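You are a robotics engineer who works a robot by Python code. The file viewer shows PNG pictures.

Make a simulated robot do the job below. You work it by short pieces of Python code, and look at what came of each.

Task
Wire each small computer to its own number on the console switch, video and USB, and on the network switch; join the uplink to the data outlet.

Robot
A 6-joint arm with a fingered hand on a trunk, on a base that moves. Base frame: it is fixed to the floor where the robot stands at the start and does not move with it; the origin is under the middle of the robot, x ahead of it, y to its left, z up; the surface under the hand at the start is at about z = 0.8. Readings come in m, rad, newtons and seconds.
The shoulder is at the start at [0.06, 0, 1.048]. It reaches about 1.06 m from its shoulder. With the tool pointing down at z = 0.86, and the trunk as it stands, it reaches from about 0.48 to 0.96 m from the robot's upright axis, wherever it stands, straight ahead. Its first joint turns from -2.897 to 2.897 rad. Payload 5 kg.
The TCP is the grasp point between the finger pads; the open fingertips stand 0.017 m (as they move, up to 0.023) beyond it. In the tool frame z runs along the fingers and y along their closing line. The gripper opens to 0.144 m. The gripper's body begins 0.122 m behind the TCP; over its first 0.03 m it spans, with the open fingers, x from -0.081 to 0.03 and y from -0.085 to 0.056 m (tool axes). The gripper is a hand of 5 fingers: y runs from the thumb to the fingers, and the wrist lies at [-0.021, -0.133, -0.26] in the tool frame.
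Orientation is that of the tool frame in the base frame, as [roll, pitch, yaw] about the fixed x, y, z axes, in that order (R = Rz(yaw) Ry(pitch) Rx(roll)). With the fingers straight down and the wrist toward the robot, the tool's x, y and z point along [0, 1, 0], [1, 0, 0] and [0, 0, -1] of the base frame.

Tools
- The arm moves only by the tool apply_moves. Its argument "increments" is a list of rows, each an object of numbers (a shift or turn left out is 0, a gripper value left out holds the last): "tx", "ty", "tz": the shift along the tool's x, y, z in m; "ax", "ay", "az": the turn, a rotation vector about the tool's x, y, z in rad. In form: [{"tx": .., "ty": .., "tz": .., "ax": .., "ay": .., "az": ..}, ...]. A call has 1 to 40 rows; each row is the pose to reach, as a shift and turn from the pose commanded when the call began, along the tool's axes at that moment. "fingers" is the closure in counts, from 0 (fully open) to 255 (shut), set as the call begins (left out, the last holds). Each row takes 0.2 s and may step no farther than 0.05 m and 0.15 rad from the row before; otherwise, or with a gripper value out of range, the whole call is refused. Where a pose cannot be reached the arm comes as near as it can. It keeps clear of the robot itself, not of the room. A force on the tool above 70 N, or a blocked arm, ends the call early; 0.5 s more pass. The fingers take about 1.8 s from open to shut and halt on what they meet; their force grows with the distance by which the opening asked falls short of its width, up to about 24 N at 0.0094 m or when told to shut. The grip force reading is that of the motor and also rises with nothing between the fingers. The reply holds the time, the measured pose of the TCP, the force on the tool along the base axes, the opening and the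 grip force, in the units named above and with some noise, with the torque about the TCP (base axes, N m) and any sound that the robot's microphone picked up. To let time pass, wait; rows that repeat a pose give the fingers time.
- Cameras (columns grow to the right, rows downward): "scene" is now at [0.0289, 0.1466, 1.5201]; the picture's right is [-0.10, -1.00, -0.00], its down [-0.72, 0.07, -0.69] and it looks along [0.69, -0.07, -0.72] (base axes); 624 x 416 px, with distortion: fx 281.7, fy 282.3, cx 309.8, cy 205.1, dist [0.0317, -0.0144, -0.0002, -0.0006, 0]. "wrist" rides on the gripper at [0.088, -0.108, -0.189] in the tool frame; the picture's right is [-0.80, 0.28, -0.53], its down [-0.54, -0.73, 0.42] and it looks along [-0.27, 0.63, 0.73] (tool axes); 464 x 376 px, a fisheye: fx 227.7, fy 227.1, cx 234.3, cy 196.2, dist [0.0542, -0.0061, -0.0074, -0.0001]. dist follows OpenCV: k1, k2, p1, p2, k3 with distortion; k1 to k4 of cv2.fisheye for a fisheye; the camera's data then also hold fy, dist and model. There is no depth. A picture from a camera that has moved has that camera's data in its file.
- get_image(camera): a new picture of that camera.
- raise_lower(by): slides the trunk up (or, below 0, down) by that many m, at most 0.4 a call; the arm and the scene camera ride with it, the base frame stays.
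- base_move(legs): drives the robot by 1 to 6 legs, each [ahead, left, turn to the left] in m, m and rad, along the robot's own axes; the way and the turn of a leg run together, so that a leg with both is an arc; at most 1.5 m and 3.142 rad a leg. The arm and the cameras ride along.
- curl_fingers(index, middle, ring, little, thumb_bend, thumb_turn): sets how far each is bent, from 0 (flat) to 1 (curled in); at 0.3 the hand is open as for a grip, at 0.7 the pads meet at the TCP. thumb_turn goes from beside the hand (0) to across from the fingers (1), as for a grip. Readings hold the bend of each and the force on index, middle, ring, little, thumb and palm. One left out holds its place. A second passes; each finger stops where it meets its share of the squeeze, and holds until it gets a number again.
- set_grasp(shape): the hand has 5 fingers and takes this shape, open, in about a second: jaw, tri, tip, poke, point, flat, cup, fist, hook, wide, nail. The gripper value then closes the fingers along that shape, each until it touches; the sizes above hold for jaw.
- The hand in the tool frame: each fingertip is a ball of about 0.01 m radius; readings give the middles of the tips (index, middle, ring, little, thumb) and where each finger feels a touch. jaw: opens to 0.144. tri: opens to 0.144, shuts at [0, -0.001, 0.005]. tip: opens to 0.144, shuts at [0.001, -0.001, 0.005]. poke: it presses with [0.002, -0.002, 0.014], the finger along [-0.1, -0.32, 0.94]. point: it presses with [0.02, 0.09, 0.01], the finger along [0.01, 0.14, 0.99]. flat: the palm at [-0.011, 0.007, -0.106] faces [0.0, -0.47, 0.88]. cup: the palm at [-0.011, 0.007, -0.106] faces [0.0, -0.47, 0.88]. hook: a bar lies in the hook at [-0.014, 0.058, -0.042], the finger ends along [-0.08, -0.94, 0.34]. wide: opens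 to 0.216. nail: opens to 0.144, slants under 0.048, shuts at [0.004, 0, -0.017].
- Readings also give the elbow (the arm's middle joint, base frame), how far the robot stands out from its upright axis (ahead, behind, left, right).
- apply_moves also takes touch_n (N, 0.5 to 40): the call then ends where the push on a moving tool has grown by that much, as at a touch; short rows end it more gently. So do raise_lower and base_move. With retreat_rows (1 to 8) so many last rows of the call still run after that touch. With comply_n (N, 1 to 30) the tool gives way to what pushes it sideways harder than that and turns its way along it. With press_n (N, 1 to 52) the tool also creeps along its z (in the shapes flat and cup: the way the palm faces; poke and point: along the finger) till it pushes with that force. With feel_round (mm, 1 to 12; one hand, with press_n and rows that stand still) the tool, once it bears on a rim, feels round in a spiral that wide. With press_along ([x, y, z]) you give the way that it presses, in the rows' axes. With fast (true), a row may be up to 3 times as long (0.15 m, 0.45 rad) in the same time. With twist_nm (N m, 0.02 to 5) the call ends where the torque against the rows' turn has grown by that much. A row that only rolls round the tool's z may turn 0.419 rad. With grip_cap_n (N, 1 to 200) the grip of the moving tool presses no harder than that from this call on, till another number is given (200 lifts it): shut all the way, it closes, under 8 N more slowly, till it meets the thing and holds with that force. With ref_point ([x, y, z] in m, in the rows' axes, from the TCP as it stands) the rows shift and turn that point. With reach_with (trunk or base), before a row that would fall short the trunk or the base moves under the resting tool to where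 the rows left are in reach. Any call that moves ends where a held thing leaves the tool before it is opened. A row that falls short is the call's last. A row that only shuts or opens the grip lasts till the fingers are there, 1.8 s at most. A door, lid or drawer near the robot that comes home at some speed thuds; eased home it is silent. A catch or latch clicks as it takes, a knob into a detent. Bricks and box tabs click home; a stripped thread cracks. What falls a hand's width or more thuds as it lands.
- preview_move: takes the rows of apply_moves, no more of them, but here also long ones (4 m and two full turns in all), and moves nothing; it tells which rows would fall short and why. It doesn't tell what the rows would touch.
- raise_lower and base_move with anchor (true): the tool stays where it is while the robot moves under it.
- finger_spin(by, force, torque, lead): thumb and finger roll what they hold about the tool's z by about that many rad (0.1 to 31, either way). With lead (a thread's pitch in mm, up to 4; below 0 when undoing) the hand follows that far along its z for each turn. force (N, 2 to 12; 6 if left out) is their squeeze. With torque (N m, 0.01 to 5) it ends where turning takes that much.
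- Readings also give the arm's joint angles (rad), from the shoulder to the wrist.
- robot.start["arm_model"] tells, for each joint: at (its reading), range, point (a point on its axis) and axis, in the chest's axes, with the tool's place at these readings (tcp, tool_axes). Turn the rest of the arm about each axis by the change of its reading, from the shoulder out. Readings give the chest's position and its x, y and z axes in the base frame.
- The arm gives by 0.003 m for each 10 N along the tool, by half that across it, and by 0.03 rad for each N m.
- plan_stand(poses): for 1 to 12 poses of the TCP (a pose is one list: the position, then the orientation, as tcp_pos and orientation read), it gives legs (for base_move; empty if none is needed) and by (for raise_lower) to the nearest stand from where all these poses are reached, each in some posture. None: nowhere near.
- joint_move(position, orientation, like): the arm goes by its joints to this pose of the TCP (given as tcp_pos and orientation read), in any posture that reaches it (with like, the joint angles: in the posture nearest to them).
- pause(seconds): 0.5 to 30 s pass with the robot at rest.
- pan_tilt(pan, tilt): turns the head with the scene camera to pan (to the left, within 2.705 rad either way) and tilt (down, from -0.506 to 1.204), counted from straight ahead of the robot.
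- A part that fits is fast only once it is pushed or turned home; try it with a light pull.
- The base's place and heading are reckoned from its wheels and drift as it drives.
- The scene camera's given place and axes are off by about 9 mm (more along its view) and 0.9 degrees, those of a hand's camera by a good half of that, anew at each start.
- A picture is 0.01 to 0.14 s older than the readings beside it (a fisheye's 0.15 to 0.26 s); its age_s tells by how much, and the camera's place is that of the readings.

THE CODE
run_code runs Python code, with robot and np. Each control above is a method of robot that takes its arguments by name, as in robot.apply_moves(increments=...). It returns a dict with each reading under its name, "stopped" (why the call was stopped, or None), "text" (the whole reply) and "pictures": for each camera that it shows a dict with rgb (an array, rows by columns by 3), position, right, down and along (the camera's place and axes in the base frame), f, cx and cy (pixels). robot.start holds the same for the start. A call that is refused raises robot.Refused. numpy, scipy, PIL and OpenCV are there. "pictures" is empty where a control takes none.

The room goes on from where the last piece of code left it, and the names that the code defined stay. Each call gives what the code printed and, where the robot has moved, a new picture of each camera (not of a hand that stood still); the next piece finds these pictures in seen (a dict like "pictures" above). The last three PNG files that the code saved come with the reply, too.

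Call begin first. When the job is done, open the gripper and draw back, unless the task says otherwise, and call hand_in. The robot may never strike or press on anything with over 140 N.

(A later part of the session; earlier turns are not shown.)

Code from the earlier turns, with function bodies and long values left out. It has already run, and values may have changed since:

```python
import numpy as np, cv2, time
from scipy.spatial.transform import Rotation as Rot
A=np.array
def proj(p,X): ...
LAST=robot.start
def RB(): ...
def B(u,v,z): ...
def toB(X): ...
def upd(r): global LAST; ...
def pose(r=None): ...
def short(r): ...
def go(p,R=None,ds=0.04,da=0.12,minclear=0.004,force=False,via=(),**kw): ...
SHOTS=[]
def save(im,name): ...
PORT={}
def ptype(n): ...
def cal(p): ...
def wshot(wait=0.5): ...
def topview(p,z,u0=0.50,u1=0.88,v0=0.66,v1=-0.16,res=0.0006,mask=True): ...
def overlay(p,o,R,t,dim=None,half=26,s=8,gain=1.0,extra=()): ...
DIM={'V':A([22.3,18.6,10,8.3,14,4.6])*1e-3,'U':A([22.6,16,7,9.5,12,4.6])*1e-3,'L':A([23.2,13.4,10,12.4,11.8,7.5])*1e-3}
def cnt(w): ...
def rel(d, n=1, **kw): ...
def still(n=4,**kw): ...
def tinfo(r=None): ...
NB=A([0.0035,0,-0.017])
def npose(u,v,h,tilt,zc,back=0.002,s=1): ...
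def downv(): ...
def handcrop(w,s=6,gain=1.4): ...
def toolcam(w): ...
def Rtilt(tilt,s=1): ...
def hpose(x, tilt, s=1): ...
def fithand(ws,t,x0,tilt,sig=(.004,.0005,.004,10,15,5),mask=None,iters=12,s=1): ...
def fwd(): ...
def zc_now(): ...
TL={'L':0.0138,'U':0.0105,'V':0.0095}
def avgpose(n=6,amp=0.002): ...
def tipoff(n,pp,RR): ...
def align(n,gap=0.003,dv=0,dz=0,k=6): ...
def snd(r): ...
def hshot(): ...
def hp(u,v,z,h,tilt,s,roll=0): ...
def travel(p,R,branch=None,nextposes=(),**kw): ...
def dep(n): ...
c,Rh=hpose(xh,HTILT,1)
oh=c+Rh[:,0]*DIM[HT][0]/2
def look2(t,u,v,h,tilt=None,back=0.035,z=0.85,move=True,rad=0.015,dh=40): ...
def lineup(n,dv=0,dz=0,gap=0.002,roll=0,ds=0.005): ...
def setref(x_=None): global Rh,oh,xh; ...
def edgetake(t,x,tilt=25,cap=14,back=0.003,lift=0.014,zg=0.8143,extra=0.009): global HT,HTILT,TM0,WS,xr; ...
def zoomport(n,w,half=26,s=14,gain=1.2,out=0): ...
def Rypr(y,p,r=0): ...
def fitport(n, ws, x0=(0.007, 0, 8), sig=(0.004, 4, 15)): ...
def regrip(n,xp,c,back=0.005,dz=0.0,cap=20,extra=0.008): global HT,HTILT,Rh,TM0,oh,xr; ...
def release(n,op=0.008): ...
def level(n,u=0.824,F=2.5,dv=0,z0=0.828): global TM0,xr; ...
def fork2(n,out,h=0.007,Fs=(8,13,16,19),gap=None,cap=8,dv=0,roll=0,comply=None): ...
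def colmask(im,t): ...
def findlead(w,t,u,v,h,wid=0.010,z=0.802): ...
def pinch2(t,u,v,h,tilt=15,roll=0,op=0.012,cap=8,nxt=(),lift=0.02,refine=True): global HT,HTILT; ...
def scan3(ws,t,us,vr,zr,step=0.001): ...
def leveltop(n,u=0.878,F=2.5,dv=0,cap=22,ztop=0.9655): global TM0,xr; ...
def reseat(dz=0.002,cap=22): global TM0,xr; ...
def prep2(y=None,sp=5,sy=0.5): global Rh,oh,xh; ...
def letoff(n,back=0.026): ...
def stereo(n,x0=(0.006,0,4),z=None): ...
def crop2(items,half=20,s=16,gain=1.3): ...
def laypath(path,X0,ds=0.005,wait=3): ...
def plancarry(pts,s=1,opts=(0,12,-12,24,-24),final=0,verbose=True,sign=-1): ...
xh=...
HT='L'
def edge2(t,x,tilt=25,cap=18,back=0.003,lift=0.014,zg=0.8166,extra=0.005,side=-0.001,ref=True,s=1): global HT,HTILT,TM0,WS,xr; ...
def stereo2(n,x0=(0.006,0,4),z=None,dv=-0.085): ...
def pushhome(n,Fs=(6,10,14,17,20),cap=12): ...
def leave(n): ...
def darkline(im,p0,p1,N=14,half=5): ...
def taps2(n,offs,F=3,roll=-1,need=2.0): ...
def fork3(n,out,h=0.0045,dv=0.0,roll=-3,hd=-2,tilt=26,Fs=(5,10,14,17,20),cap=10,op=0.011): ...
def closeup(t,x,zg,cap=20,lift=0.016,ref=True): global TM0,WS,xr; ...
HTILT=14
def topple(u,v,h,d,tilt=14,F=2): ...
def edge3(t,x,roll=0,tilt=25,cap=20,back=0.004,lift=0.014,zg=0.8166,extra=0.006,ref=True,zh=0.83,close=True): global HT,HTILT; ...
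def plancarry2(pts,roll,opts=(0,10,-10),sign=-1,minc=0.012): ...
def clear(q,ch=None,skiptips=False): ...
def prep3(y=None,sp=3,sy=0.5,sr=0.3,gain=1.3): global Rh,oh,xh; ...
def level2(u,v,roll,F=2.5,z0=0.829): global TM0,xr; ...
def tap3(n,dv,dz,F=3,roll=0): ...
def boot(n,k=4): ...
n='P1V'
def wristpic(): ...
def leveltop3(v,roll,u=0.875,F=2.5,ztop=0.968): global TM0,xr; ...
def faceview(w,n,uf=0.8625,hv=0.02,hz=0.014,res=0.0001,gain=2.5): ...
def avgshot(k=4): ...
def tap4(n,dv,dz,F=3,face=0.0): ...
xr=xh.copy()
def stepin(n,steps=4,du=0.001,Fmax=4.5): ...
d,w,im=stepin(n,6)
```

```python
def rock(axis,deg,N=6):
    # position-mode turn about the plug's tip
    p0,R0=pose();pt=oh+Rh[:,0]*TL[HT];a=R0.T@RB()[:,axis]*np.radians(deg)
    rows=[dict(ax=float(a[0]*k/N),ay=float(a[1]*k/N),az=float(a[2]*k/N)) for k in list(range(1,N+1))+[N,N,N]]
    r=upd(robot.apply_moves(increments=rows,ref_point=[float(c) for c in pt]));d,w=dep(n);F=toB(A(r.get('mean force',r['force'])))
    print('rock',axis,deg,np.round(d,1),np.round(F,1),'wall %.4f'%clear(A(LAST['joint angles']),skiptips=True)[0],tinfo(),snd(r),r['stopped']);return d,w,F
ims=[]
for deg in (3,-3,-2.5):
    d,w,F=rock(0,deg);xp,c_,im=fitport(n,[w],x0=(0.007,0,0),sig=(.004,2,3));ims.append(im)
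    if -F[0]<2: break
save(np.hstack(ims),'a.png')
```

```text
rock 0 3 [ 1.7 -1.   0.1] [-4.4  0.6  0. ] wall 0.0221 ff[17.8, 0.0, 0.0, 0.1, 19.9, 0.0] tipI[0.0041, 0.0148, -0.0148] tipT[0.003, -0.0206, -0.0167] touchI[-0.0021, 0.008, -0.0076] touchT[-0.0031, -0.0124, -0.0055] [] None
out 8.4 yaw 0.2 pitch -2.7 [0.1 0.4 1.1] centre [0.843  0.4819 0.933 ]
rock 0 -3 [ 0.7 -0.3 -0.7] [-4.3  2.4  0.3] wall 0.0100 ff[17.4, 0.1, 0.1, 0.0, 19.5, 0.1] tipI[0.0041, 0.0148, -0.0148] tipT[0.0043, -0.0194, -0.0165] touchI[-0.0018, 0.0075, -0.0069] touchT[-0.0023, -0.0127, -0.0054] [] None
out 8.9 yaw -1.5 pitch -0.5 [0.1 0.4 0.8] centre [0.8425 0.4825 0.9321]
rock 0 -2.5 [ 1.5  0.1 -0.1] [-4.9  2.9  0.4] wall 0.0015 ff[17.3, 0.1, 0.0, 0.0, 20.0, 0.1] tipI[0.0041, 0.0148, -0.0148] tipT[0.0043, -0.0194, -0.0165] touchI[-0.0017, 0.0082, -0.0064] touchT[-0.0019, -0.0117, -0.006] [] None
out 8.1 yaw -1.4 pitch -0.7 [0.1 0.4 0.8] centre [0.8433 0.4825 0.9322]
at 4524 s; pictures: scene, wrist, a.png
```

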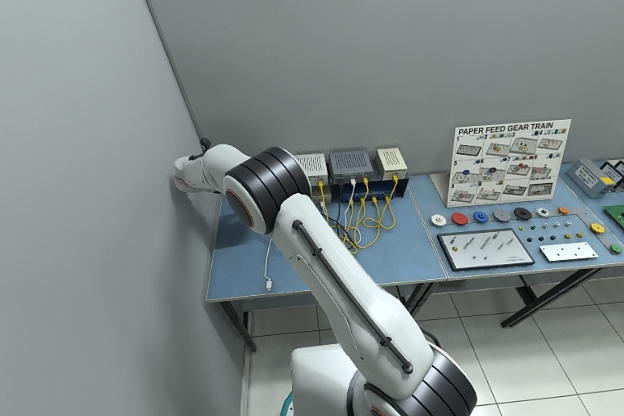

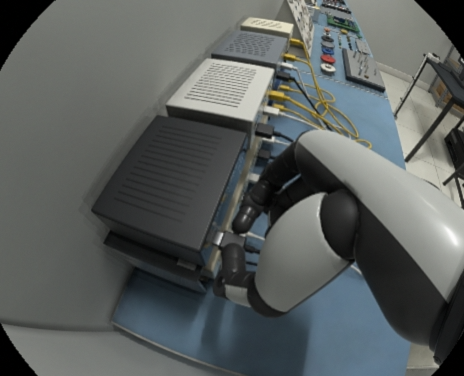

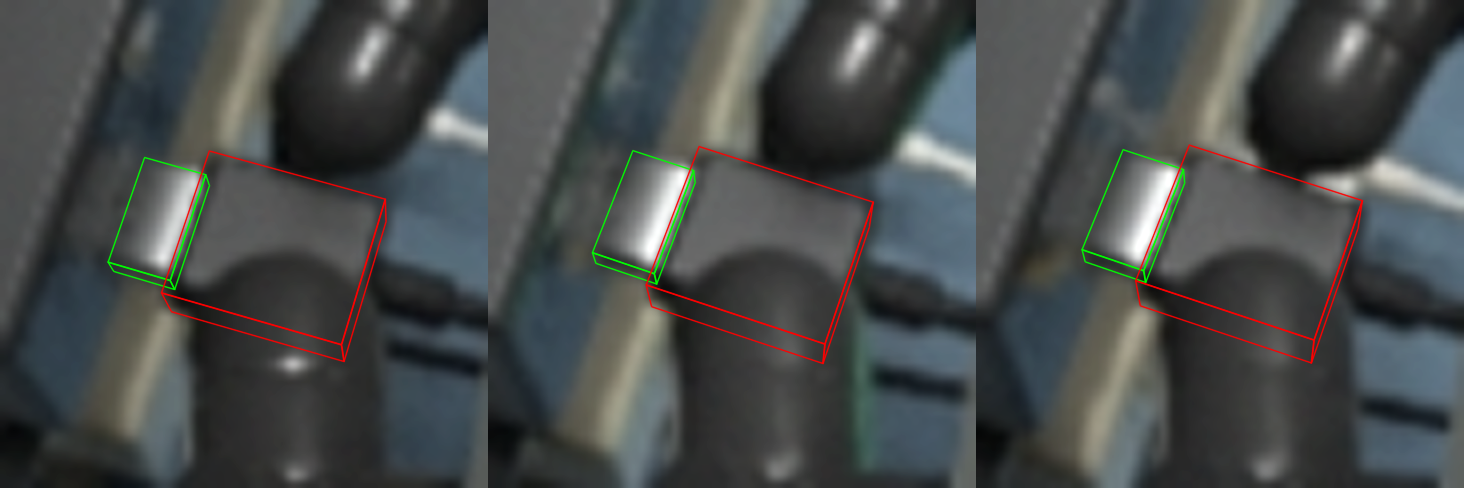

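```python
def follow(n,k=3,Ft=5,g=0.00022):
    for i in range(k):
        r=still(5);F=toB(A(r['mean force']));d,w=dep(n);print('follow',np.round(d,1),np.round(F,1),tinfo(),snd(r))
        if i<k-1: rel([np.clip((Ft+F[0])*0.0003,-0.001,0.001),np.clip(F[1]*g,-0.0007,0.0007),np.clip(F[2]*g,-0.0007,0.0007)],n=2)
    return d,w,F
d,w,F=follow(n,4);xp,c_,im0=fitport(n,[w],x0=(0.007,0,0),sig=(.004,2,3))
d,w,F=rock(0,2);d,w,F=follow(n,3,Ft=6);xp,c_,im1=fitport(n,[w],x0=(0.007,0,0),sig=(.004,2,3));save(np.hstack([im0,im1]),'a.png')
```

```text
follow [ 1.9 -0.6 -0.4] [-5.   1.8  0.8] ff[16.8, 0.0, 0.0, 0.1, 18.4, 0.0] tipI[0.0041, 0.0148, -0.0148] tipT[0.0028, -0.019, -0.0169] touchI[-0.0029, 0.0089, -0.0061] touchT[-0.0027, -0.0118, -0.0065] []
follow [ 1.6 -0.5 -0.3] [-4.8  0.2  0. ] ff[17.9, 0.0, 0.0, 0.0, 18.1, 0.0] tipI[0.0041, 0.0148, -0.0148] tipT[0.003, -0.0193, -0.0182] touchI[-0.0025, 0.0084, -0.0061] touchT[-0.0019, -0.011, -0.0084] []
follow [ 1.7 -0.9 -0.1] [-6.6  0.2  0.4] ff[18.1, 0.0, 0.1, 0.0, 18.5, 0.0] tipI[0.0041, 0.0148, -0.0148] tipT[0.003, -0.0193, -0.0182] touchI[-0.0028, 0.0096, -0.0051] touchT[-0.003, -0.01, -0.0068] []
follow [ 1.  -1.1  0.5] [-4.6  0.1 -0.4] ff[17.5, 0.0, 0.1, 0.0, 17.2, 0.1] tipI[0.0041, 0.0148, -0.0148] tipT[0.0035, -0.0194, -0.0167] touchI[-0.002, 0.0087, -0.0066] touchT[-0.0035, -0.0111, -0.0062] []
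out 9.1 yaw 1.7 pitch -3.1 [0.1 0.4 0.8] centre [0.8423 0.4813 0.9331]
rock 0 2 [1.2 0.  0.5] [-3.9 -0.6 -0.1] wall 0.0072 ff[17.5, 0.1, 0.0, 0.1, 17.1, 0.1] tipI[0.0047, 0.0143, -0.0153] tipT[0.0035, -0.0194, -0.0167] touchI[-0.0021, 0.0092, -0.0061] touchT[-0.0024, -0.011, -0.0059] [] None
follow [1.2 0.  0.5] [-3.9 -0.5 -0. ] ff[17.5, 0.0, 0.1, 0.0, 17.0, 0.0] tipI[0.0047, 0.0143, -0.0153] tipT[0.0035, -0.0194, -0.0167] touchI[-0.0017, 0.0089, -0.0065] touchT[-0.002, -0.0108, -0.0055] []
follow [1.3 0.  0.4] [-6.6 -0.3  0. ] ff[17.6, 0.0, 0.0, 0.1, 17.3, 0.0] tipI[0.0047, 0.0143, -0.0153] tipT[0.0035, -0.0194, -0.0167] touchI[-0.0015, 0.0091, -0.0059] touchT[-0.0019, -0.0107, -0.0056] []
follow [ 1.6 -0.4  0.1] [-5.9  1.1  0.3] ff[16.8, 0.0, 0.0, 0.1, 18.0, 0.0] tipI[0.0047, 0.0143, -0.0153] tipT[0.0035, -0.0194, -0.0167] touchI[-0.0017, 0.0081, -0.0072] touchT[-0.0034, -0.012, -0.006] []
out 8.3 yaw 0.1 pitch -1.5 [0.1 0.4 0.8] centre [0.843  0.4819 0.9325]
at 4541 s; pictures: scene, wrist, a.png
```

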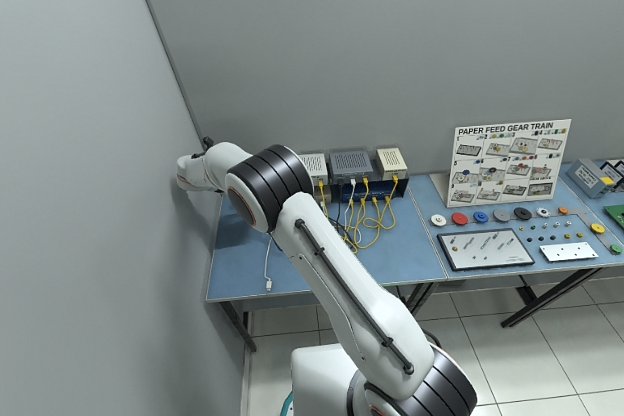

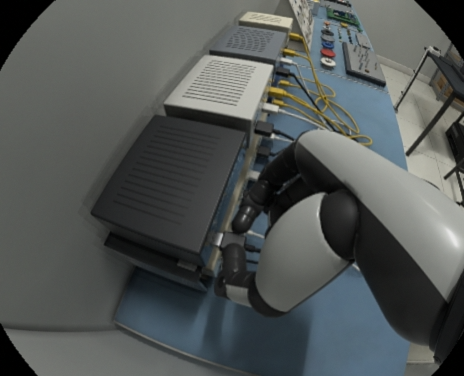

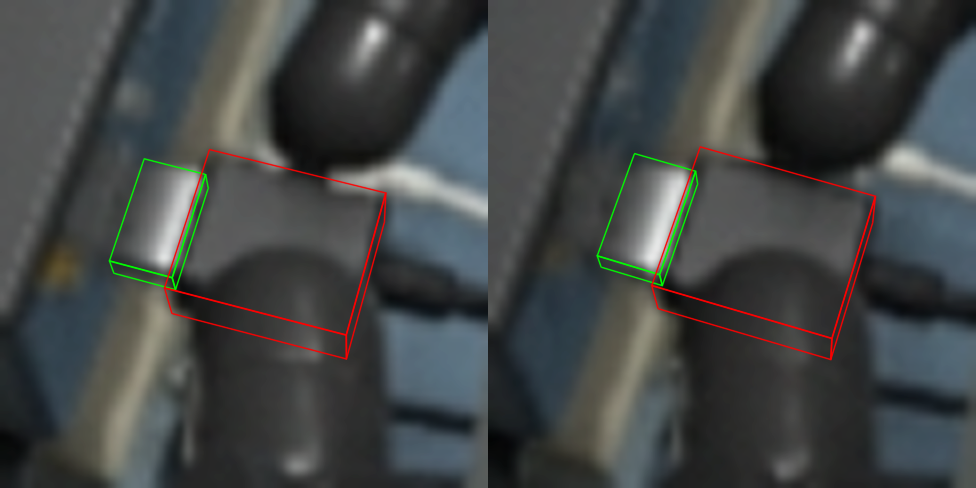

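```python
def hang():
    p,R=pose();return np.round(Rot.from_matrix(RB().T@R@Rtilt(HTILT).T).as_euler('ZYX',degrees=True),1)
print(hang());ims=[]
d,w,F=rock(2,3);d,w,F=follow(n,2,Ft=4.5)
for deg in (-2,-1.7):
    d,w,F=rock(0,deg);d,w,F=follow(n,3,Ft=5);xp,c_,im=fitport(n,[w],x0=(0.007,0,0),sig=(.004,2,3));ims.append(im);print(hang())
    if xp[0]<0.0065: break
save(np.hstack(ims),'a.png');save(wristpic(),'b.png')
```

```text
[-0.5 -4.6 10.5]
rock 2 3 [2.3 0.1 0.3] [-6.5  0.3  0.1] wall 0.0157 ff[17.6, 0.0, 0.0, 0.0, 18.5, 0.0] tipI[0.0047, 0.0143, -0.0153] tipT[0.0035, -0.0194, -0.0167] touchI[-0.002, 0.0076, -0.007] touchT[-0.0015, -0.0126, -0.0064] [] None
follow [2.3 0.  0.3] [-6.   0.3  0.1] ff[17.6, 0.0, 0.1, 0.0, 18.5, 0.0] tipI[0.0047, 0.0143, -0.0153] tipT[0.0035, -0.0194, -0.0167] touchI[-0.0024, 0.0084, -0.0066] touchT[-0.0019, -0.0121, -0.0061] []
follow [2.3 0.1 0.1] [-6.2 -0.1  0.1] ff[17.9, 0.1, 0.1, 0.1, 18.2, 0.0] tipI[0.0047, 0.0143, -0.0153] tipT[0.0035, -0.0194, -0.0167] touchI[-0.0018, 0.0082, -0.0075] touchT[-0.0027, -0.0122, -0.0061] []
rock 0 -2 [ 2.3  0.4 -0.3] [-5.8  1.8  0.7] wall 0.0106 ff[17.4, 0.1, 0.0, 0.0, 19.6, 0.1] tipI[0.0047, 0.0143, -0.0153] tipT[0.0035, -0.0194, -0.0167] touchI[-0.0023, 0.0077, -0.0072] touchT[-0.0032, -0.0112, -0.0066] [] None
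follow [ 1.8 -0.4  0.2] [-5.8  2.1  0.3] ff[17.4, 0.1, 0.1, 0.0, 19.5, 0.0] tipI[0.0047, 0.0143, -0.0153] tipT[0.0035, -0.0194, -0.0167] touchI[-0.0015, 0.0082, -0.0076] touchT[-0.003, -0.0123, -0.0072] []
follow [ 1.1 -0.3  0.1] [-4.4  0.4  0.2] ff[16.5, 0.0, 0.0, 0.1, 17.7, 0.0] tipI[0.0035, 0.0155, -0.0149] tipT[0.0035, -0.0194, -0.0167] touchI[-0.0023, 0.0075, -0.0058] touchT[-0.0022, -0.012, -0.0059] []
follow [ 1.  -0.   0.2] [-4.1  0.2  0.2] ff[16.6, 0.1, 0.0, 0.0, 17.5, 0.0] tipI[0.0035, 0.0155, -0.0149] tipT[0.0035, -0.0194, -0.0167] touchI[-0.0018, 0.0078, -0.0056] touchT[-0.0018, -0.0124, -0.0063] []
out 8.9 yaw 1.7 pitch -2.1 [0.1 0.4 0.8] centre [0.8425 0.4814 0.9328]
[ 2.7 -4.5  8.7]
rock 0 -1.7 [1.  0.2 0. ] [-4.7  1.   0.7] wall 0.0023 ff[17.1, 0.0, 0.1, 0.0, 18.2, 0.0] tipI[0.0056, 0.0142, -0.0147] tipT[0.0035, -0.0186, -0.0173] touchI[-0.0014, 0.009, -0.0061] touchT[-0.0002, -0.0104, -0.007] [] None
follow [1.  0.2 0. ] [-5.2  0.7  0.3] ff[17.1, 0.0, 0.0, 0.1, 18.2, 0.1] tipI[0.0056, 0.0142, -0.0147] tipT[0.0035, -0.0186, -0.0173] touchI[-0.0017, 0.0089, -0.0062] touchT[-0.0017, -0.011, -0.0065] []
follow [ 1.2 -0.1  0.2] [-6.2 -0.   0.1] ff[17.2, 0.0, 0.1, 0.0, 17.9, 0.1] tipI[0.0056, 0.0142, -0.0147] tipT[0.0035, -0.0186, -0.0173] touchI[-0.002, 0.0088, -0.0059] touchT[-0.0022, -0.0106, -0.0067] []
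follow [ 1.2 -0.5  1.4] [-2.7  0.5  0. ] ff[16.6, 0.1, 0.0, 0.0, 16.7, 0.0] tipI[0.0056, 0.0142, -0.0147] tipT[0.0026, -0.0189, -0.0187] touchI[-0.0014, 0.0096, -0.008] touchT[-0.0018, -0.0117, -0.007] []
out 9.3 yaw 3.6 pitch -5.0 [0.1 0.5 1. ] centre [0.8422 0.4806 0.9339]
[ 3.1 -4.3  7.1]
[-0.66  0.89  0.    1.31 -1.17  1.27  2.49] (0.002622740497871305, 'lwall', 15)
at 4564 s; pictures: scene, wrist, a.png, b.png
```

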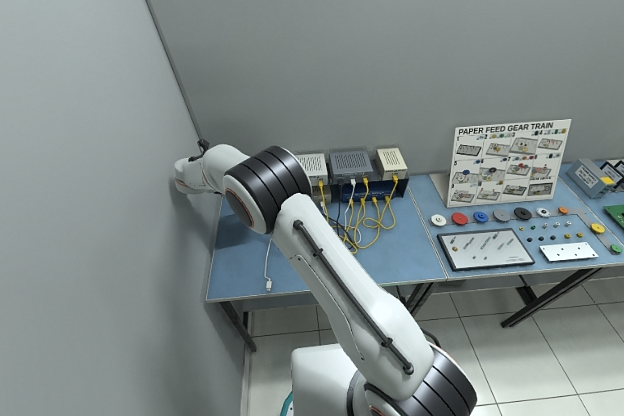

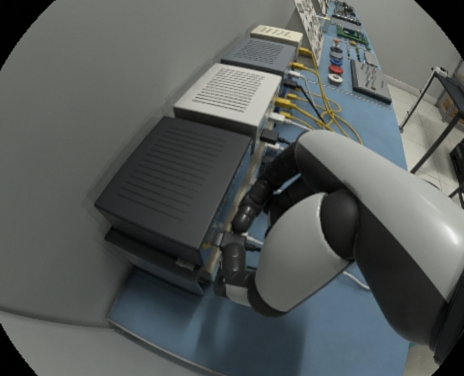

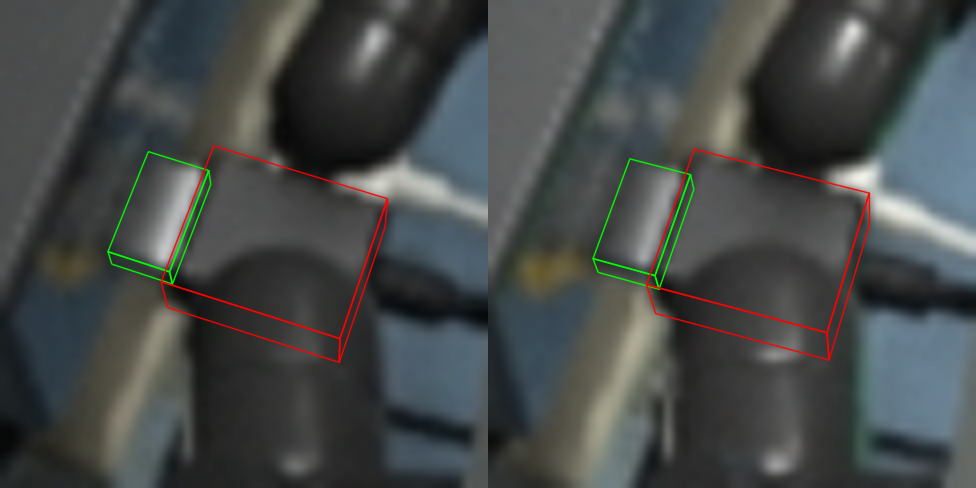

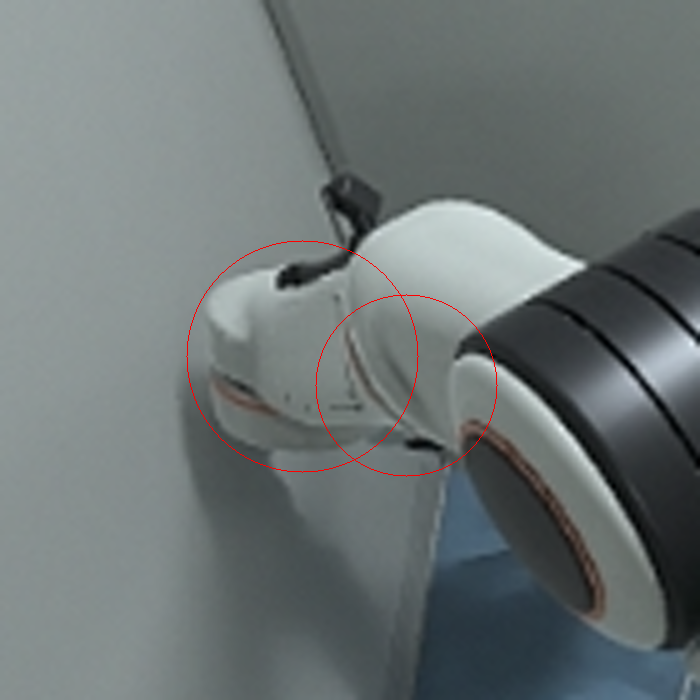

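```python
rel([-0.005,0,0],n=3);go(*hp(0.825,0.470,0.946,0,25,1,11.5),ds=0.005,da=0.03,minclear=-0.004);wq=avgshot()
go(*hp(0.825,0.46,0.999,0,25,1,11),ds=0.008,minclear=0);go(*hp(0.877,0.46,0.997,0,25,1,11),ds=0.008,minclear=0);w0=wshot()
rel([0,0,-0.016],n=10,touch_n=1.5);ims=[handcrop(wq,4),handcrop(w0,4)]
for F,cap in ((2.5,20),(4,20)):
    r=still(7,press_n=F,press_along=downv(),grip_cap_n=cap);p,R=pose();print(F,cap,'zc %.4f'%zc_now(),r['mean force'],tinfo(),LAST['width'],toB(p+R@hpose(xr,HTILT,1)[0]));ims.append(handcrop(wshot(),4))
save(np.hstack(ims),'a.png');print(hang())
```

```text
2.5 20 zc 0.9848 [-0.43, -0.12, 1.8] ff[17.3, 0.1, 0.1, 0.0, 17.2, 0.1] tipI[0.0058, 0.0145, -0.0158] tipT[0.003, -0.0188, -0.0171] touchI[-0.0007, 0.0077, -0.0072] touchT[-0.0022, -0.0122, -0.0058] 0.0103 [0.8806 0.465  0.9736]
4 20 zc 0.9856 [-0.29, -0.62, 3.68] ff[18.4, 0.0, 0.1, 0.0, 18.0, 0.0] tipI[0.0036, 0.0151, -0.0147] tipT[0.003, -0.0188, -0.0171] touchI[-0.0022, 0.0086, -0.0075] touchT[-0.0037, -0.0115, -0.0053] 0.0098 [0.8816 0.4628 0.9744]
[ 0.1 -0.2 10.8]
at 4579 s; pictures: scene, wrist, a.png
```

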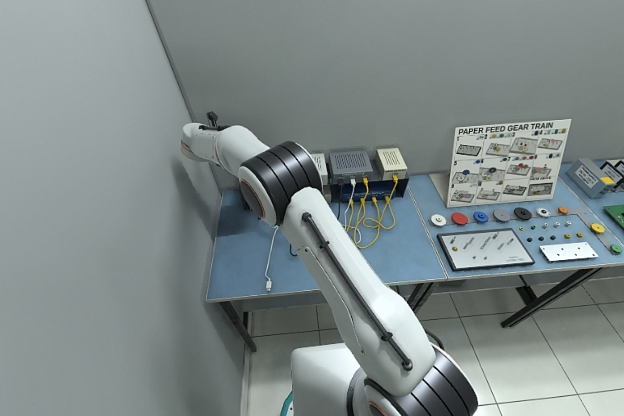

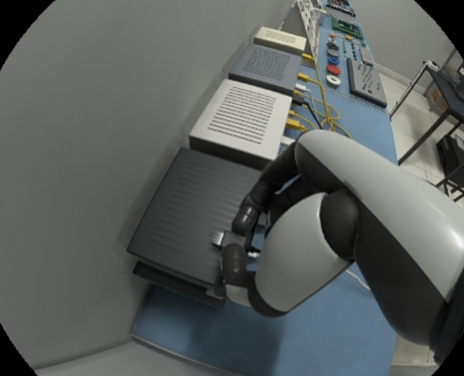

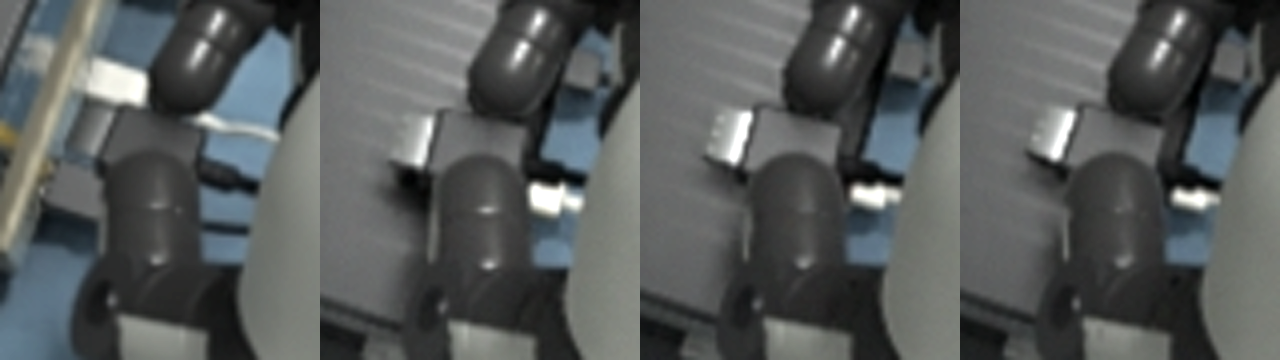

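```python
ims=[]
for F,cap in ((2,3),(2,3),(1.5,10),(1.5,20)):
    r=still(6,press_n=F,press_along=downv(),grip_cap_n=cap);p,R=pose();print(F,cap,'zc %.4f'%zc_now(),r['mean force'],tinfo(),LAST['width'],toB(p+R@hpose(xr,HTILT,1)[0]));ims.append(handcrop(avgshot(2),4))
wl=avgshot();save(np.hstack(ims),'a.png');print(hang())
```

```text
2 3 zc 0.9867 [-0.23, -0.04, 2.42] ff[3.2, 0.1, 0.0, 0.2, 2.5, 0.1] tipI[0.0038, 0.0158, -0.0147] tipT[0.0049, -0.0193, -0.0182] touchI[-0.0011, 0.0093, -0.0078] touchT[-0.0019, -0.0114, -0.0073] 0.0112 [0.8815 0.4639 0.9755]
2 3 zc 0.9856 [0.08, -0.42, 1.47] ff[3.0, 0.1, 0.1, 0.0, 2.9, 0.0] tipI[0.004, 0.0144, -0.0152] tipT[0.0034, -0.0203, -0.0179] touchI[-0.0022, 0.0088, -0.008] touchT[-0.0036, -0.0113, -0.007] 0.0122 [0.8818 0.4641 0.9744]
1.5 10 zc 0.9858 [-0.22, -0.38, 1.53] ff[9.2, 0.0, 0.0, 0.0, 8.7, 0.1] tipI[0.0042, 0.0145, -0.0151] tipT[0.0031, -0.0192, -0.0168] touchI[-0.0017, 0.0084, -0.007] touchT[-0.0025, -0.011, -0.007] 0.011 [0.8819 0.464  0.9746]
1.5 20 zc 0.9859 [-0.38, 0.02, 1.44] ff[19.1, 0.0, 0.0, 0.0, 19.2, 0.1] tipI[0.0042, 0.0145, -0.0151] tipT[0.0031, -0.0192, -0.0168] touchI[-0.0019, 0.0081, -0.0076] touchT[-0.0032, -0.0109, -0.0057] 0.0102 [0.8817 0.4642 0.9747]
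[ 0.1 -0.  10.8]
at 4591 s; pictures: scene, wrist, a.png
```

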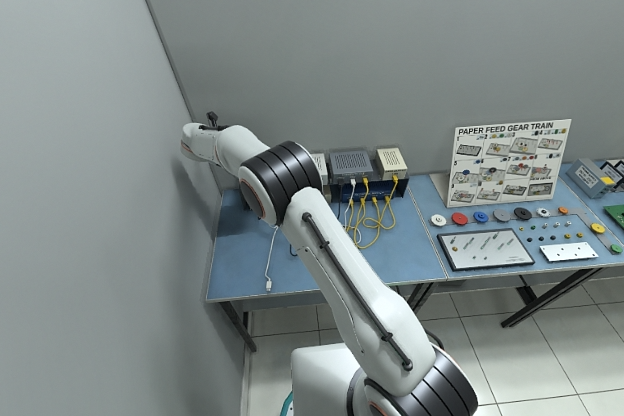

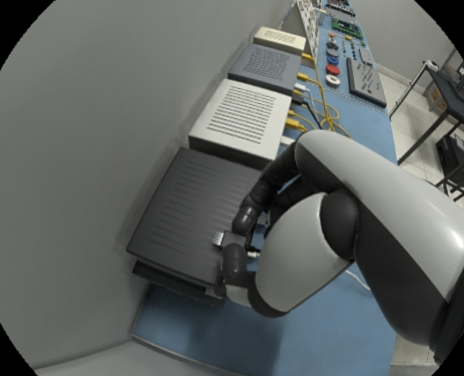

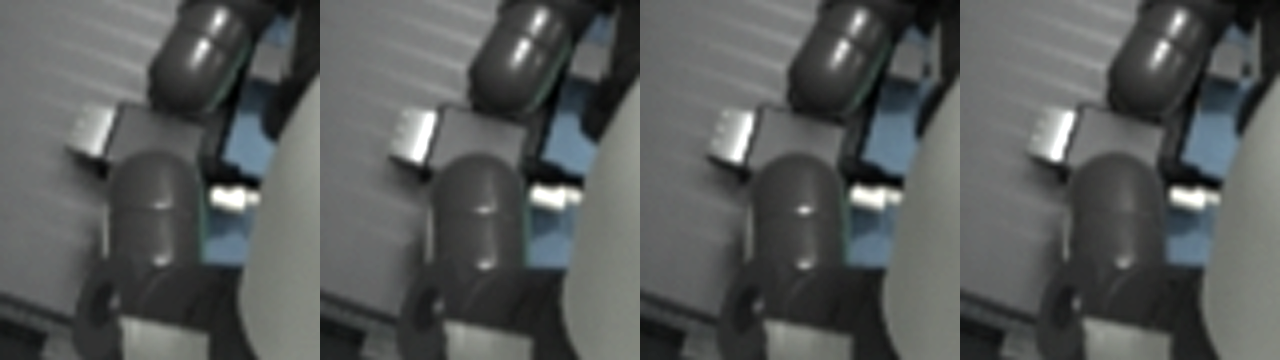

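```python
xh_,sd,(oh_,Rh_)=fithand([wl],HT,[0.002,-0.0015,-0.0043,0,0,-10.8],HTILT,sig=(.002,.0003,.0007,3,0.2,0.3));print(xh_,sd);im0=overlay(toolcam(wl),oh_,Rh_,HT,gain=1.3)
rel([0,0,0.008],n=4);rel([-0.055,0,0],n=6)
go(*hp(0.818,0.476,0.945,0,25,1,11),ds=0.006,minclear=-0.004)
setref([0.002,-0.0016,-0.0040,0.0,0,-10.8]);xr=xh.copy()
lineup(n,-0.5,0,gap=0.002,roll=0);still(2);align(n,0.001,-0.0005,0)
d,w,im=stepin(n,5,Fmax=2.5);save(np.hstack([cv2.resize(im0,(318,318)),im]),'a.png');print(hang())
```

```text
[  0.0017  -0.0017  -0.0045   1.03    -0.0035 -10.7391] [0.0002 0.0002 0.0004 0.2886 0.1977 0.296 ]
align corr mm [1.5 0.4 0.1]
align corr mm [0.9 0.1 0.5]
[-0.7  0.2 -0.2] [-0.3 -0.5  0. ] ff[19.1, 0.0, 0.0, 0.0, 17.3, 0.0] tipI[0.0049, 0.0151, -0.0137] tipT[0.0051, -0.019, -0.0171] touchI[-0.0012, 0.0097, -0.0054] touchT[-0.0025, -0.0113, -0.0065] []
[1.9 0.8 0.1] [-1.9 -0.4  0.1] ff[19.5, 0.1, 0.0, 0.0, 17.7, 0.1] tipI[0.0049, 0.0151, -0.0137] tipT[0.0031, -0.0184, -0.0173] touchI[-0.0011, 0.0091, -0.0065] touchT[-0.0017, -0.0113, -0.0074] []
[0.6 0.3 0.7] [-2.9 -0.4  0.1] ff[17.7, 0.0, 0.0, 0.0, 17.0, 0.0] tipI[0.0064, 0.0149, -0.0156] tipT[0.0039, -0.0189, -0.0163] touchI[0.0011, 0.0088, -0.0062] touchT[0.0004, -0.0109, -0.0064] []
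[-0.6  0.1 10.8]
at 4610 s; pictures: scene, wrist, a.png
```

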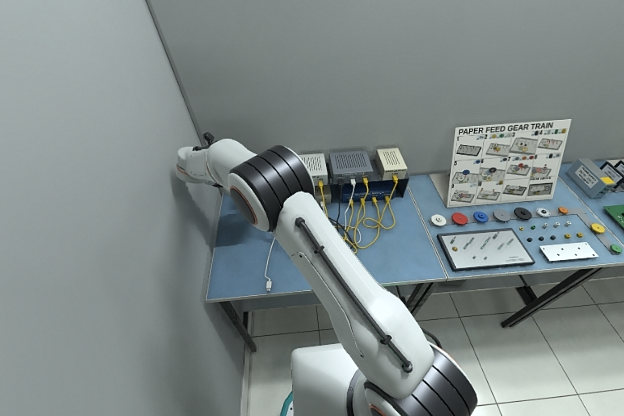

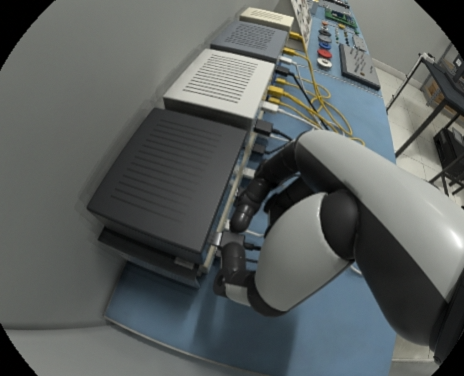

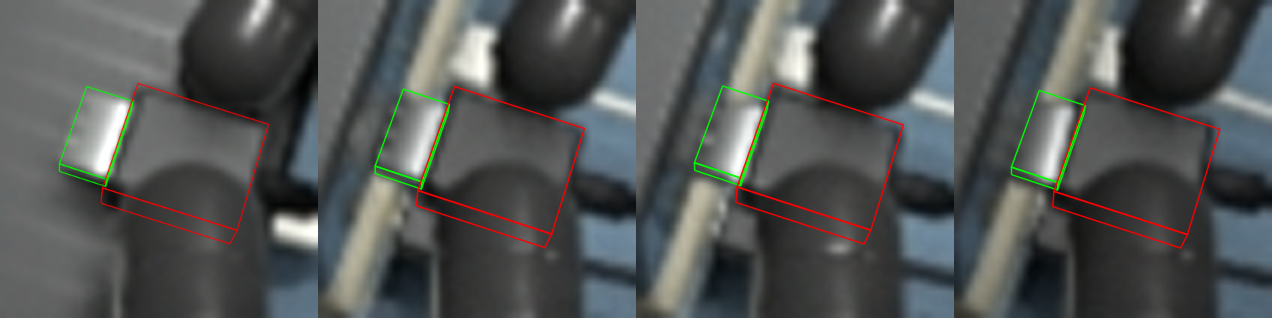

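```python
print(len(SHOTS),type(SHOTS[-1]),list(SHOTS[-1].keys()) if isinstance(SHOTS[-1],dict) else '')
def recttop(w,res=0.0004,u0=0.85,u1=0.96,v0=0.535,v1=0.42,z=0.968):
    return topview(w,z,u0=u0,u1=u1,v0=v0,v1=v1,res=res)
w=wshot();save(cv2.resize((recttop(w).astype(float)*2).clip(0,255).astype(np.uint8),None,fx=2,fy=2),'a.png')
```

```text
1425 <class 'dict'> ['position', 'right', 'down', 'along', 'f', 'cx', 'cy', 'fy', 'dist', 'model', 'age_s', 'rgb', 'tcp', 'R', 'q', 'cam', 'id']
at 4611 s; pictures: scene, wrist, a.png
```

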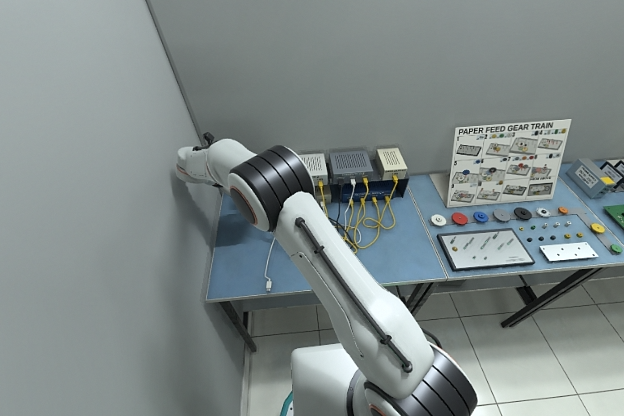

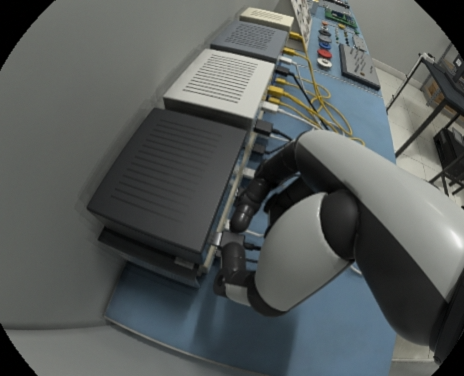

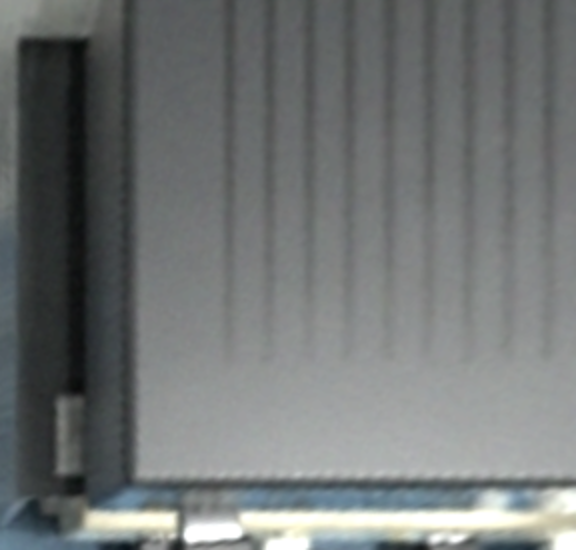

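```python
from scipy.ndimage import gaussian_filter1d as g1
def prof(w,z,us,vs):
    U,V=np.meshgrid(us,vs,indexing='ij');uv=proj(w,np.c_[U.ravel(),V.ravel(),np.full(U.size,z)]@RB().T).astype(np.float32).reshape(*U.shape,2)
    return cv2.remap(w['rgb'].astype(np.float32).mean(2),uv[...,0],uv[...,1],cv2.INTER_CUBIC)
def topfix(w):
    us=np.arange(0.859,0.869,0.0001);P=prof(w,0.968,us,np.arange(0.44,0.51,0.001)).mean(1);ue=us[np.gradient(g1(P,4)).argmax()]
    vs=np.arange(0.503,0.514,0.0001);P=prof(w,0.968,np.arange(0.875,0.93,0.001),vs).mean(0);ve=vs[np.gradient(g1(P,4)).argmin()]
    return ue,ve
def plugmeas(w,n):
    b=toB(PORT[n]);t=ptype(n);us=np.arange(0.846,0.862,0.0001);P=g1(prof(w,b[2]+DIM[t][5]/2,us,b[1]+np.arange(-0.004,0.004,0.0005)).mean(1),3);k=np.gradient(P).argmax();uf=us[k]
    vs=b[1]+np.arange(-0.012,0.012,0.0001);P=g1(prof(w,b[2]+DIM[t][5]/2,uf+np.arange(0.0012,0.003,0.0003),vs).mean(0),3);G=np.gradient(P)
    vr=vs[20+G[20:90].argmax()];vl=vs[150+G[150:220].argmin()]
    return uf,vr-b[1],vl-b[1]
rows=[]
for p_ in SHOTS[-230:]:
    if p_['cam']!='wrist': continue
    X=toB(p_['tcp']+p_['R']@NB)-toB(PORT[n])
    if abs(X[1])<0.006 and -0.028<X[0] and abs(X[2]-0.012)<0.008:
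        w=cal(p_);ue,ve=topfix(w);uf,vr,vl=plugmeas(w,n);e=Rot.from_matrix(RB().T@p_['R']@Rtilt(HTILT).T).as_euler('ZYX',degrees=True)
        rows.append((p_['id'],ue,ve,uf,vr,vl,*X,*e))
rows=A(rows);print(np.median(rows[:,1:3],0),rows[:,1:3].std(0))
ue0,ve0=np.median(rows[:,1:3],0)
for r_ in rows:
    out=(0.8625-(r_[3]-(r_[1]-ue0)))*1000
    if out<9.6: print(int(r_[0]),'out %.1f'%out,'shell v %.1f w %.1f'%(((r_[4]+r_[5])/2-(r_[2]-ve0))*1000,(r_[5]-r_[4])*1000),'err %.1f %.1f'%((r_[1]-ue0)*1000,(r_[2]-ve0)*1000),'hand',np.round(r_[6:9]*1000,1),np.round(r_[9:]))
```

```text
[0.8639 0.508 ] [0.0005 0.0004]
1344 out 8.4 shell v 0.6 w 12.9 err 0.8 -0.8 hand [-22.8  -5.   11.6] [-1. -0. 12.]
1345 out 8.2 shell v 1.1 w 12.6 err 0.0 -0.5 hand [-22.2  -3.9  10.8] [-0.  0. 14.]
1346 out 7.7 shell v 0.9 w 12.9 err 0.1 -0.2 hand [-23.3  -3.1  10.5] [-1. -0. 11.]
1347 out 7.4 shell v 0.7 w 12.9 err 0.0 -0.2 hand [-23.1  -3.5  10.4] [ 1.  0. 11.]
1348 out 7.5 shell v 0.8 w 13.0 err 0.2 0.4 hand [-22.9  -3.5  10.6] [ 1. -0. 13.]
1359 out 9.4 shell v -1.7 w 12.7 err 0.8 0.4 hand [-23.3  -4.   12.6] [-0. -0. 11.]
1361 out 8.4 shell v 1.8 w 13.0 err 0.2 0.5 hand [-23.4  -2.5  11.1] [-1. -5. 11.]
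1371 out 9.5 shell v -0.2 w 12.7 err 0.2 0.0 hand [-25.4  -3.6  12. ] [-0. -4. 11.]
1372 out 9.0 shell v -0.1 w 12.8 err 0.2 -0.1 hand [-24.5  -4.1  10.3] [-0. -4. 11.]
1373 out 9.2 shell v 1.2 w 12.9 err 0.2 -0.5 hand [-23.6  -5.7  11. ] [-0. -4. 11.]
1374 out 8.6 shell v 1.3 w 12.9 err 0.8 0.2 hand [-22.6  -3.7  10.3] [-0. -4. 11.]
1375 out 8.6 shell v 1.2 w 13.0 err 0.9 0.2 hand [-22.3  -3.9   9.9] [-0. -4. 11.]
1377 out 9.4 shell v -0.3 w 12.8 err -0.1 0.0 hand [-24.2  -5.5  10.9] [-1. -4. 11.]
1378 out 8.3 shell v 0.0 w 13.1 err 0.0 -0.2 hand [-23.7  -5.2  10.5] [-0. -4. 11.]
1379 out 8.1 shell v -0.0 w 13.0 err 0.1 -0.3 hand [-23.7  -5.   11. ] [-0. -4. 11.]
1380 out 7.9 shell v 0.4 w 12.8 err -0.1 -1.1 hand [-23.8  -5.4  10.5] [-1. -5. 14.]
1381 out 7.8 shell v 0.5 w 12.8 err -1.0 -0.8 hand [-24.   -4.3  10.4] [-0. -5. 11.]
1382 out 7.6 shell v -0.0 w 13.0 err -0.3 -0.1 hand [-23.9  -4.   11. ] [-0. -4.  9.]
1383 out 8.0 shell v -0.3 w 12.9 err -0.1 0.0 hand [-23.6  -4.1  10.6] [-0. -5.  9.]
1384 out 8.1 shell v -0.3 w 13.0 err 0.0 0.0 hand [-23.8  -4.1  10.7] [-0. -5.  9.]
1385 out 8.1 shell v -0.5 w 13.1 err 0.1 -0.3 hand [-23.8  -4.1  10.7] [-0. -4.  9.]
1386 out 7.9 shell v -0.4 w 13.0 err -0.6 -0.5 hand [-23.8  -5.8  10.9] [-0. -5.  9.]
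1387 out 7.8 shell v -0.2 w 13.0 err -0.4 0.3 hand [-24.1  -4.2  11. ] [-1. -5. 10.]
1388 out 7.8 shell v -0.1 w 13.0 err -0.4 0.2 hand [-24.1  -4.2  11. ] [-1. -5. 10.]
1389 out 7.9 shell v -0.4 w 13.1 err -0.3 0.4 hand [-24.   -4.2  10.9] [-1. -5. 10.]
1390 out 7.9 shell v -0.4 w 13.0 err -0.2 0.4 hand [-23.9  -4.7  10.9] [-0. -5. 11.]
1391 out 7.6 shell v -0.5 w 13.1 err 0.4 0.3 hand [-23.2  -4.6  10.9] [ 2. -5. 11.]
1392 out 7.6 shell v -0.6 w 13.1 err 0.4 0.4 hand [-23.2  -4.6  10.9] [ 2. -5. 11.]
1393 out 7.7 shell v -0.5 w 13.2 err 0.5 0.4 hand [-23.1  -4.5  10.9] [ 2. -5. 11.]
1394 out 7.7 shell v -0.5 w 13.1 err 0.4 1.0 hand [-23.   -4.6  10.8] [ 3. -5.  9.]
1396 out 7.8 shell v -0.6 w 13.3 err -0.7 0.1 hand [-24.   -5.   10.3] [ 3. -5.  9.]
1397 out 7.7 shell v -0.4 w 13.1 err -0.7 -0.1 hand [-24.1  -4.8  10.5] [ 3. -5.  9.]
1398 out 7.7 shell v -0.5 w 12.9 err -0.2 0.0 hand [-24.5  -4.4  10.1] [ 3. -4.  7.]
1399 out 7.7 shell v -0.6 w 12.9 err -0.2 0.1 hand [-24.5  -4.4  10.1] [ 3. -4.  7.]
1400 out 7.6 shell v -0.6 w 13.1 err -0.3 0.0 hand [-24.3  -4.7  10.3] [ 3. -4.  7.]
1401 out 7.5 shell v -0.8 w 13.1 err -0.5 -0.4 hand [-24.2  -5.3  12.5] [ 3. -4.  7.]
1422 out 9.5 shell v 0.6 w 12.3 err -0.4 -0.4 hand [-24.8  -3.6  12.1] [-0.  0. 11.]
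1423 out 8.7 shell v 0.8 w 12.5 err 1.1 0.3 hand [-23.   -3.4  11.4] [-0. -0. 11.]
1424 out 8.3 shell v 0.9 w 13.0 err 0.5 0.0 hand [-25.   -4.1  12.9] [-1.  0. 11.]
1425 out 8.3 shell v 0.8 w 13.0 err 0.5 0.1 hand [-25.   -4.1  12.9] [-0.  0. 11.]
at 4611 s; pictures: none, as the robot has not moved
```

```python
def meas(n,w=None):
    w=w or wshot(0.3);ue,ve=topfix(w);uf,vr,vl=plugmeas(w,n);out=(0.8625-(uf-(ue-ue0)))*1000;v=((vr+vl)/2-(ve-ve0))*1000
    print('   out %.1f v %.1f w %.1f'%(out,v,(vl-vr)*1000),hang(),np.round(toB(A(LAST.get('mean force',LAST['force']))),1),'tI %.1f tT %.1f'%(LAST['fingertips'][0][0]*1000,LAST['fingertips'][4][0]*1000),LAST['width']);return out,v,w
def spiral(n,av,az,F,turns=3,N=36,c=(0,0)):
    R0=pose()[1];rows=[]
    for k in range(1,N+1):
        s=np.sin(np.pi*k/N);a=2*np.pi*turns*k/N;d=R0.T@B(0,av*s*np.cos(a)+c[0]*k/N,az*s*np.sin(a)+c[1]*k/N);rows.append(dict(tx=float(d[0]),ty=float(d[1]),tz=float(d[2])))
    r=upd(robot.apply_moves(increments=rows+[rows[-1]]*3,press_n=F,press_along=fwd()));print('spiral',snd(r),r['stopped']);return meas(n)
rel([0,-0.0007,0],n=2);meas(n)
out,v,w=spiral(n,0.0008,0.0013,3.0)
if out>7: out,v,w=spiral(n,0.001,0.0016,4.5)
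save(zoomport(n,w,s=8,out=out/1000),'a.png')
```

```text
out 8.3 v 0.7 w 13.0 [-0.5  0.1 10.8] [-3.1 -0.4 -1.3] tI 6.4 tT 3.9 0.0096
spiral [] None
   out 8.5 v -0.3 w 12.6 [-0.5  0.1 10.7] [-2.5 -0.8  0.4] tI 3.5 tT 3.8 0.0089
spiral [] stopped in row 18: the held thing left the tool; the commanded pose is now the measured one
   out 4.1 v 2.3 w 12.3 [-0.5  0.1 10.8] [-0.4 -0.3  0.5] tI 5.2 tT 3.0 0.0
at 4625 s; pictures: scene, wrist, a.png
```

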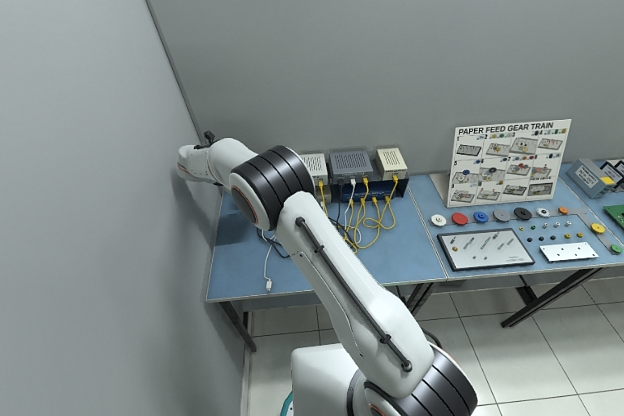

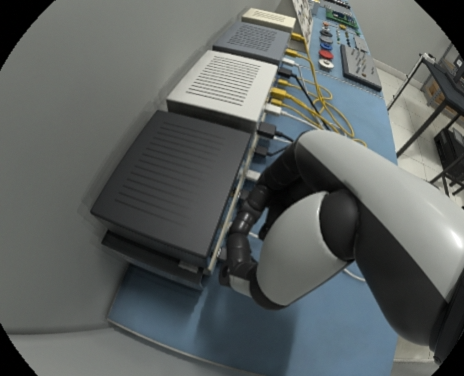

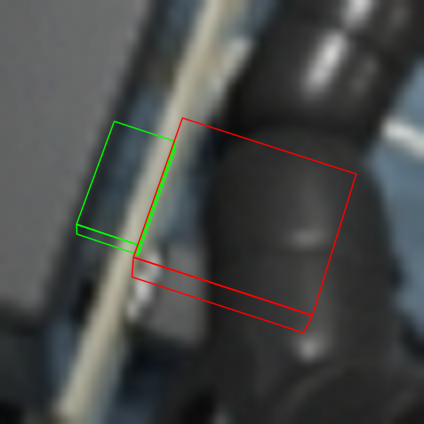

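```python
print(LAST['text'][:200])
rel([-0.03,-0.01,0.02],n=4);go(*hp(0.74,0.42,0.98,0,25,1,6),ds=0.02,fingers=cnt(0.036),grip_cap_n=200);w1=wshot()
go(*hp(0.66,0.42,0.98,10,25,1,6),ds=0.02);w2=wshot()
travel(*npose(0.70,0.05,20,25,1.02,back=0),branch=1)
h=hshot();save(topview(h,0.805,v1=0.1,res=0.0005),'a.png');save(np.hstack([topview(w1,0.805,v1=0.25,v0=0.62,res=0.0005),topview(w2,0.805,v1=0.25,v0=0.62,res=0.0005)]),'b.png');print(short(LAST))
```

```text
time: 4624.7
tcp_pos: [0.9445, 0.2353, 0.9275]
orientation: [-2.935, -0.427, -0.366]
force: [0.7, -1.0, 0.1]
mean force: [-0.45, -0.17, 0.47]
torque: [0.0, -0.02, 0.04]
width: 0.0
finger_force: 20.4
s
B[0.7071 0.0511 1.0042] F[-0.4 -0.2 -0.9] w0.0360 ff0.1 st=None
at 4633 s; pictures: scene, wrist, a.png, b.png
```

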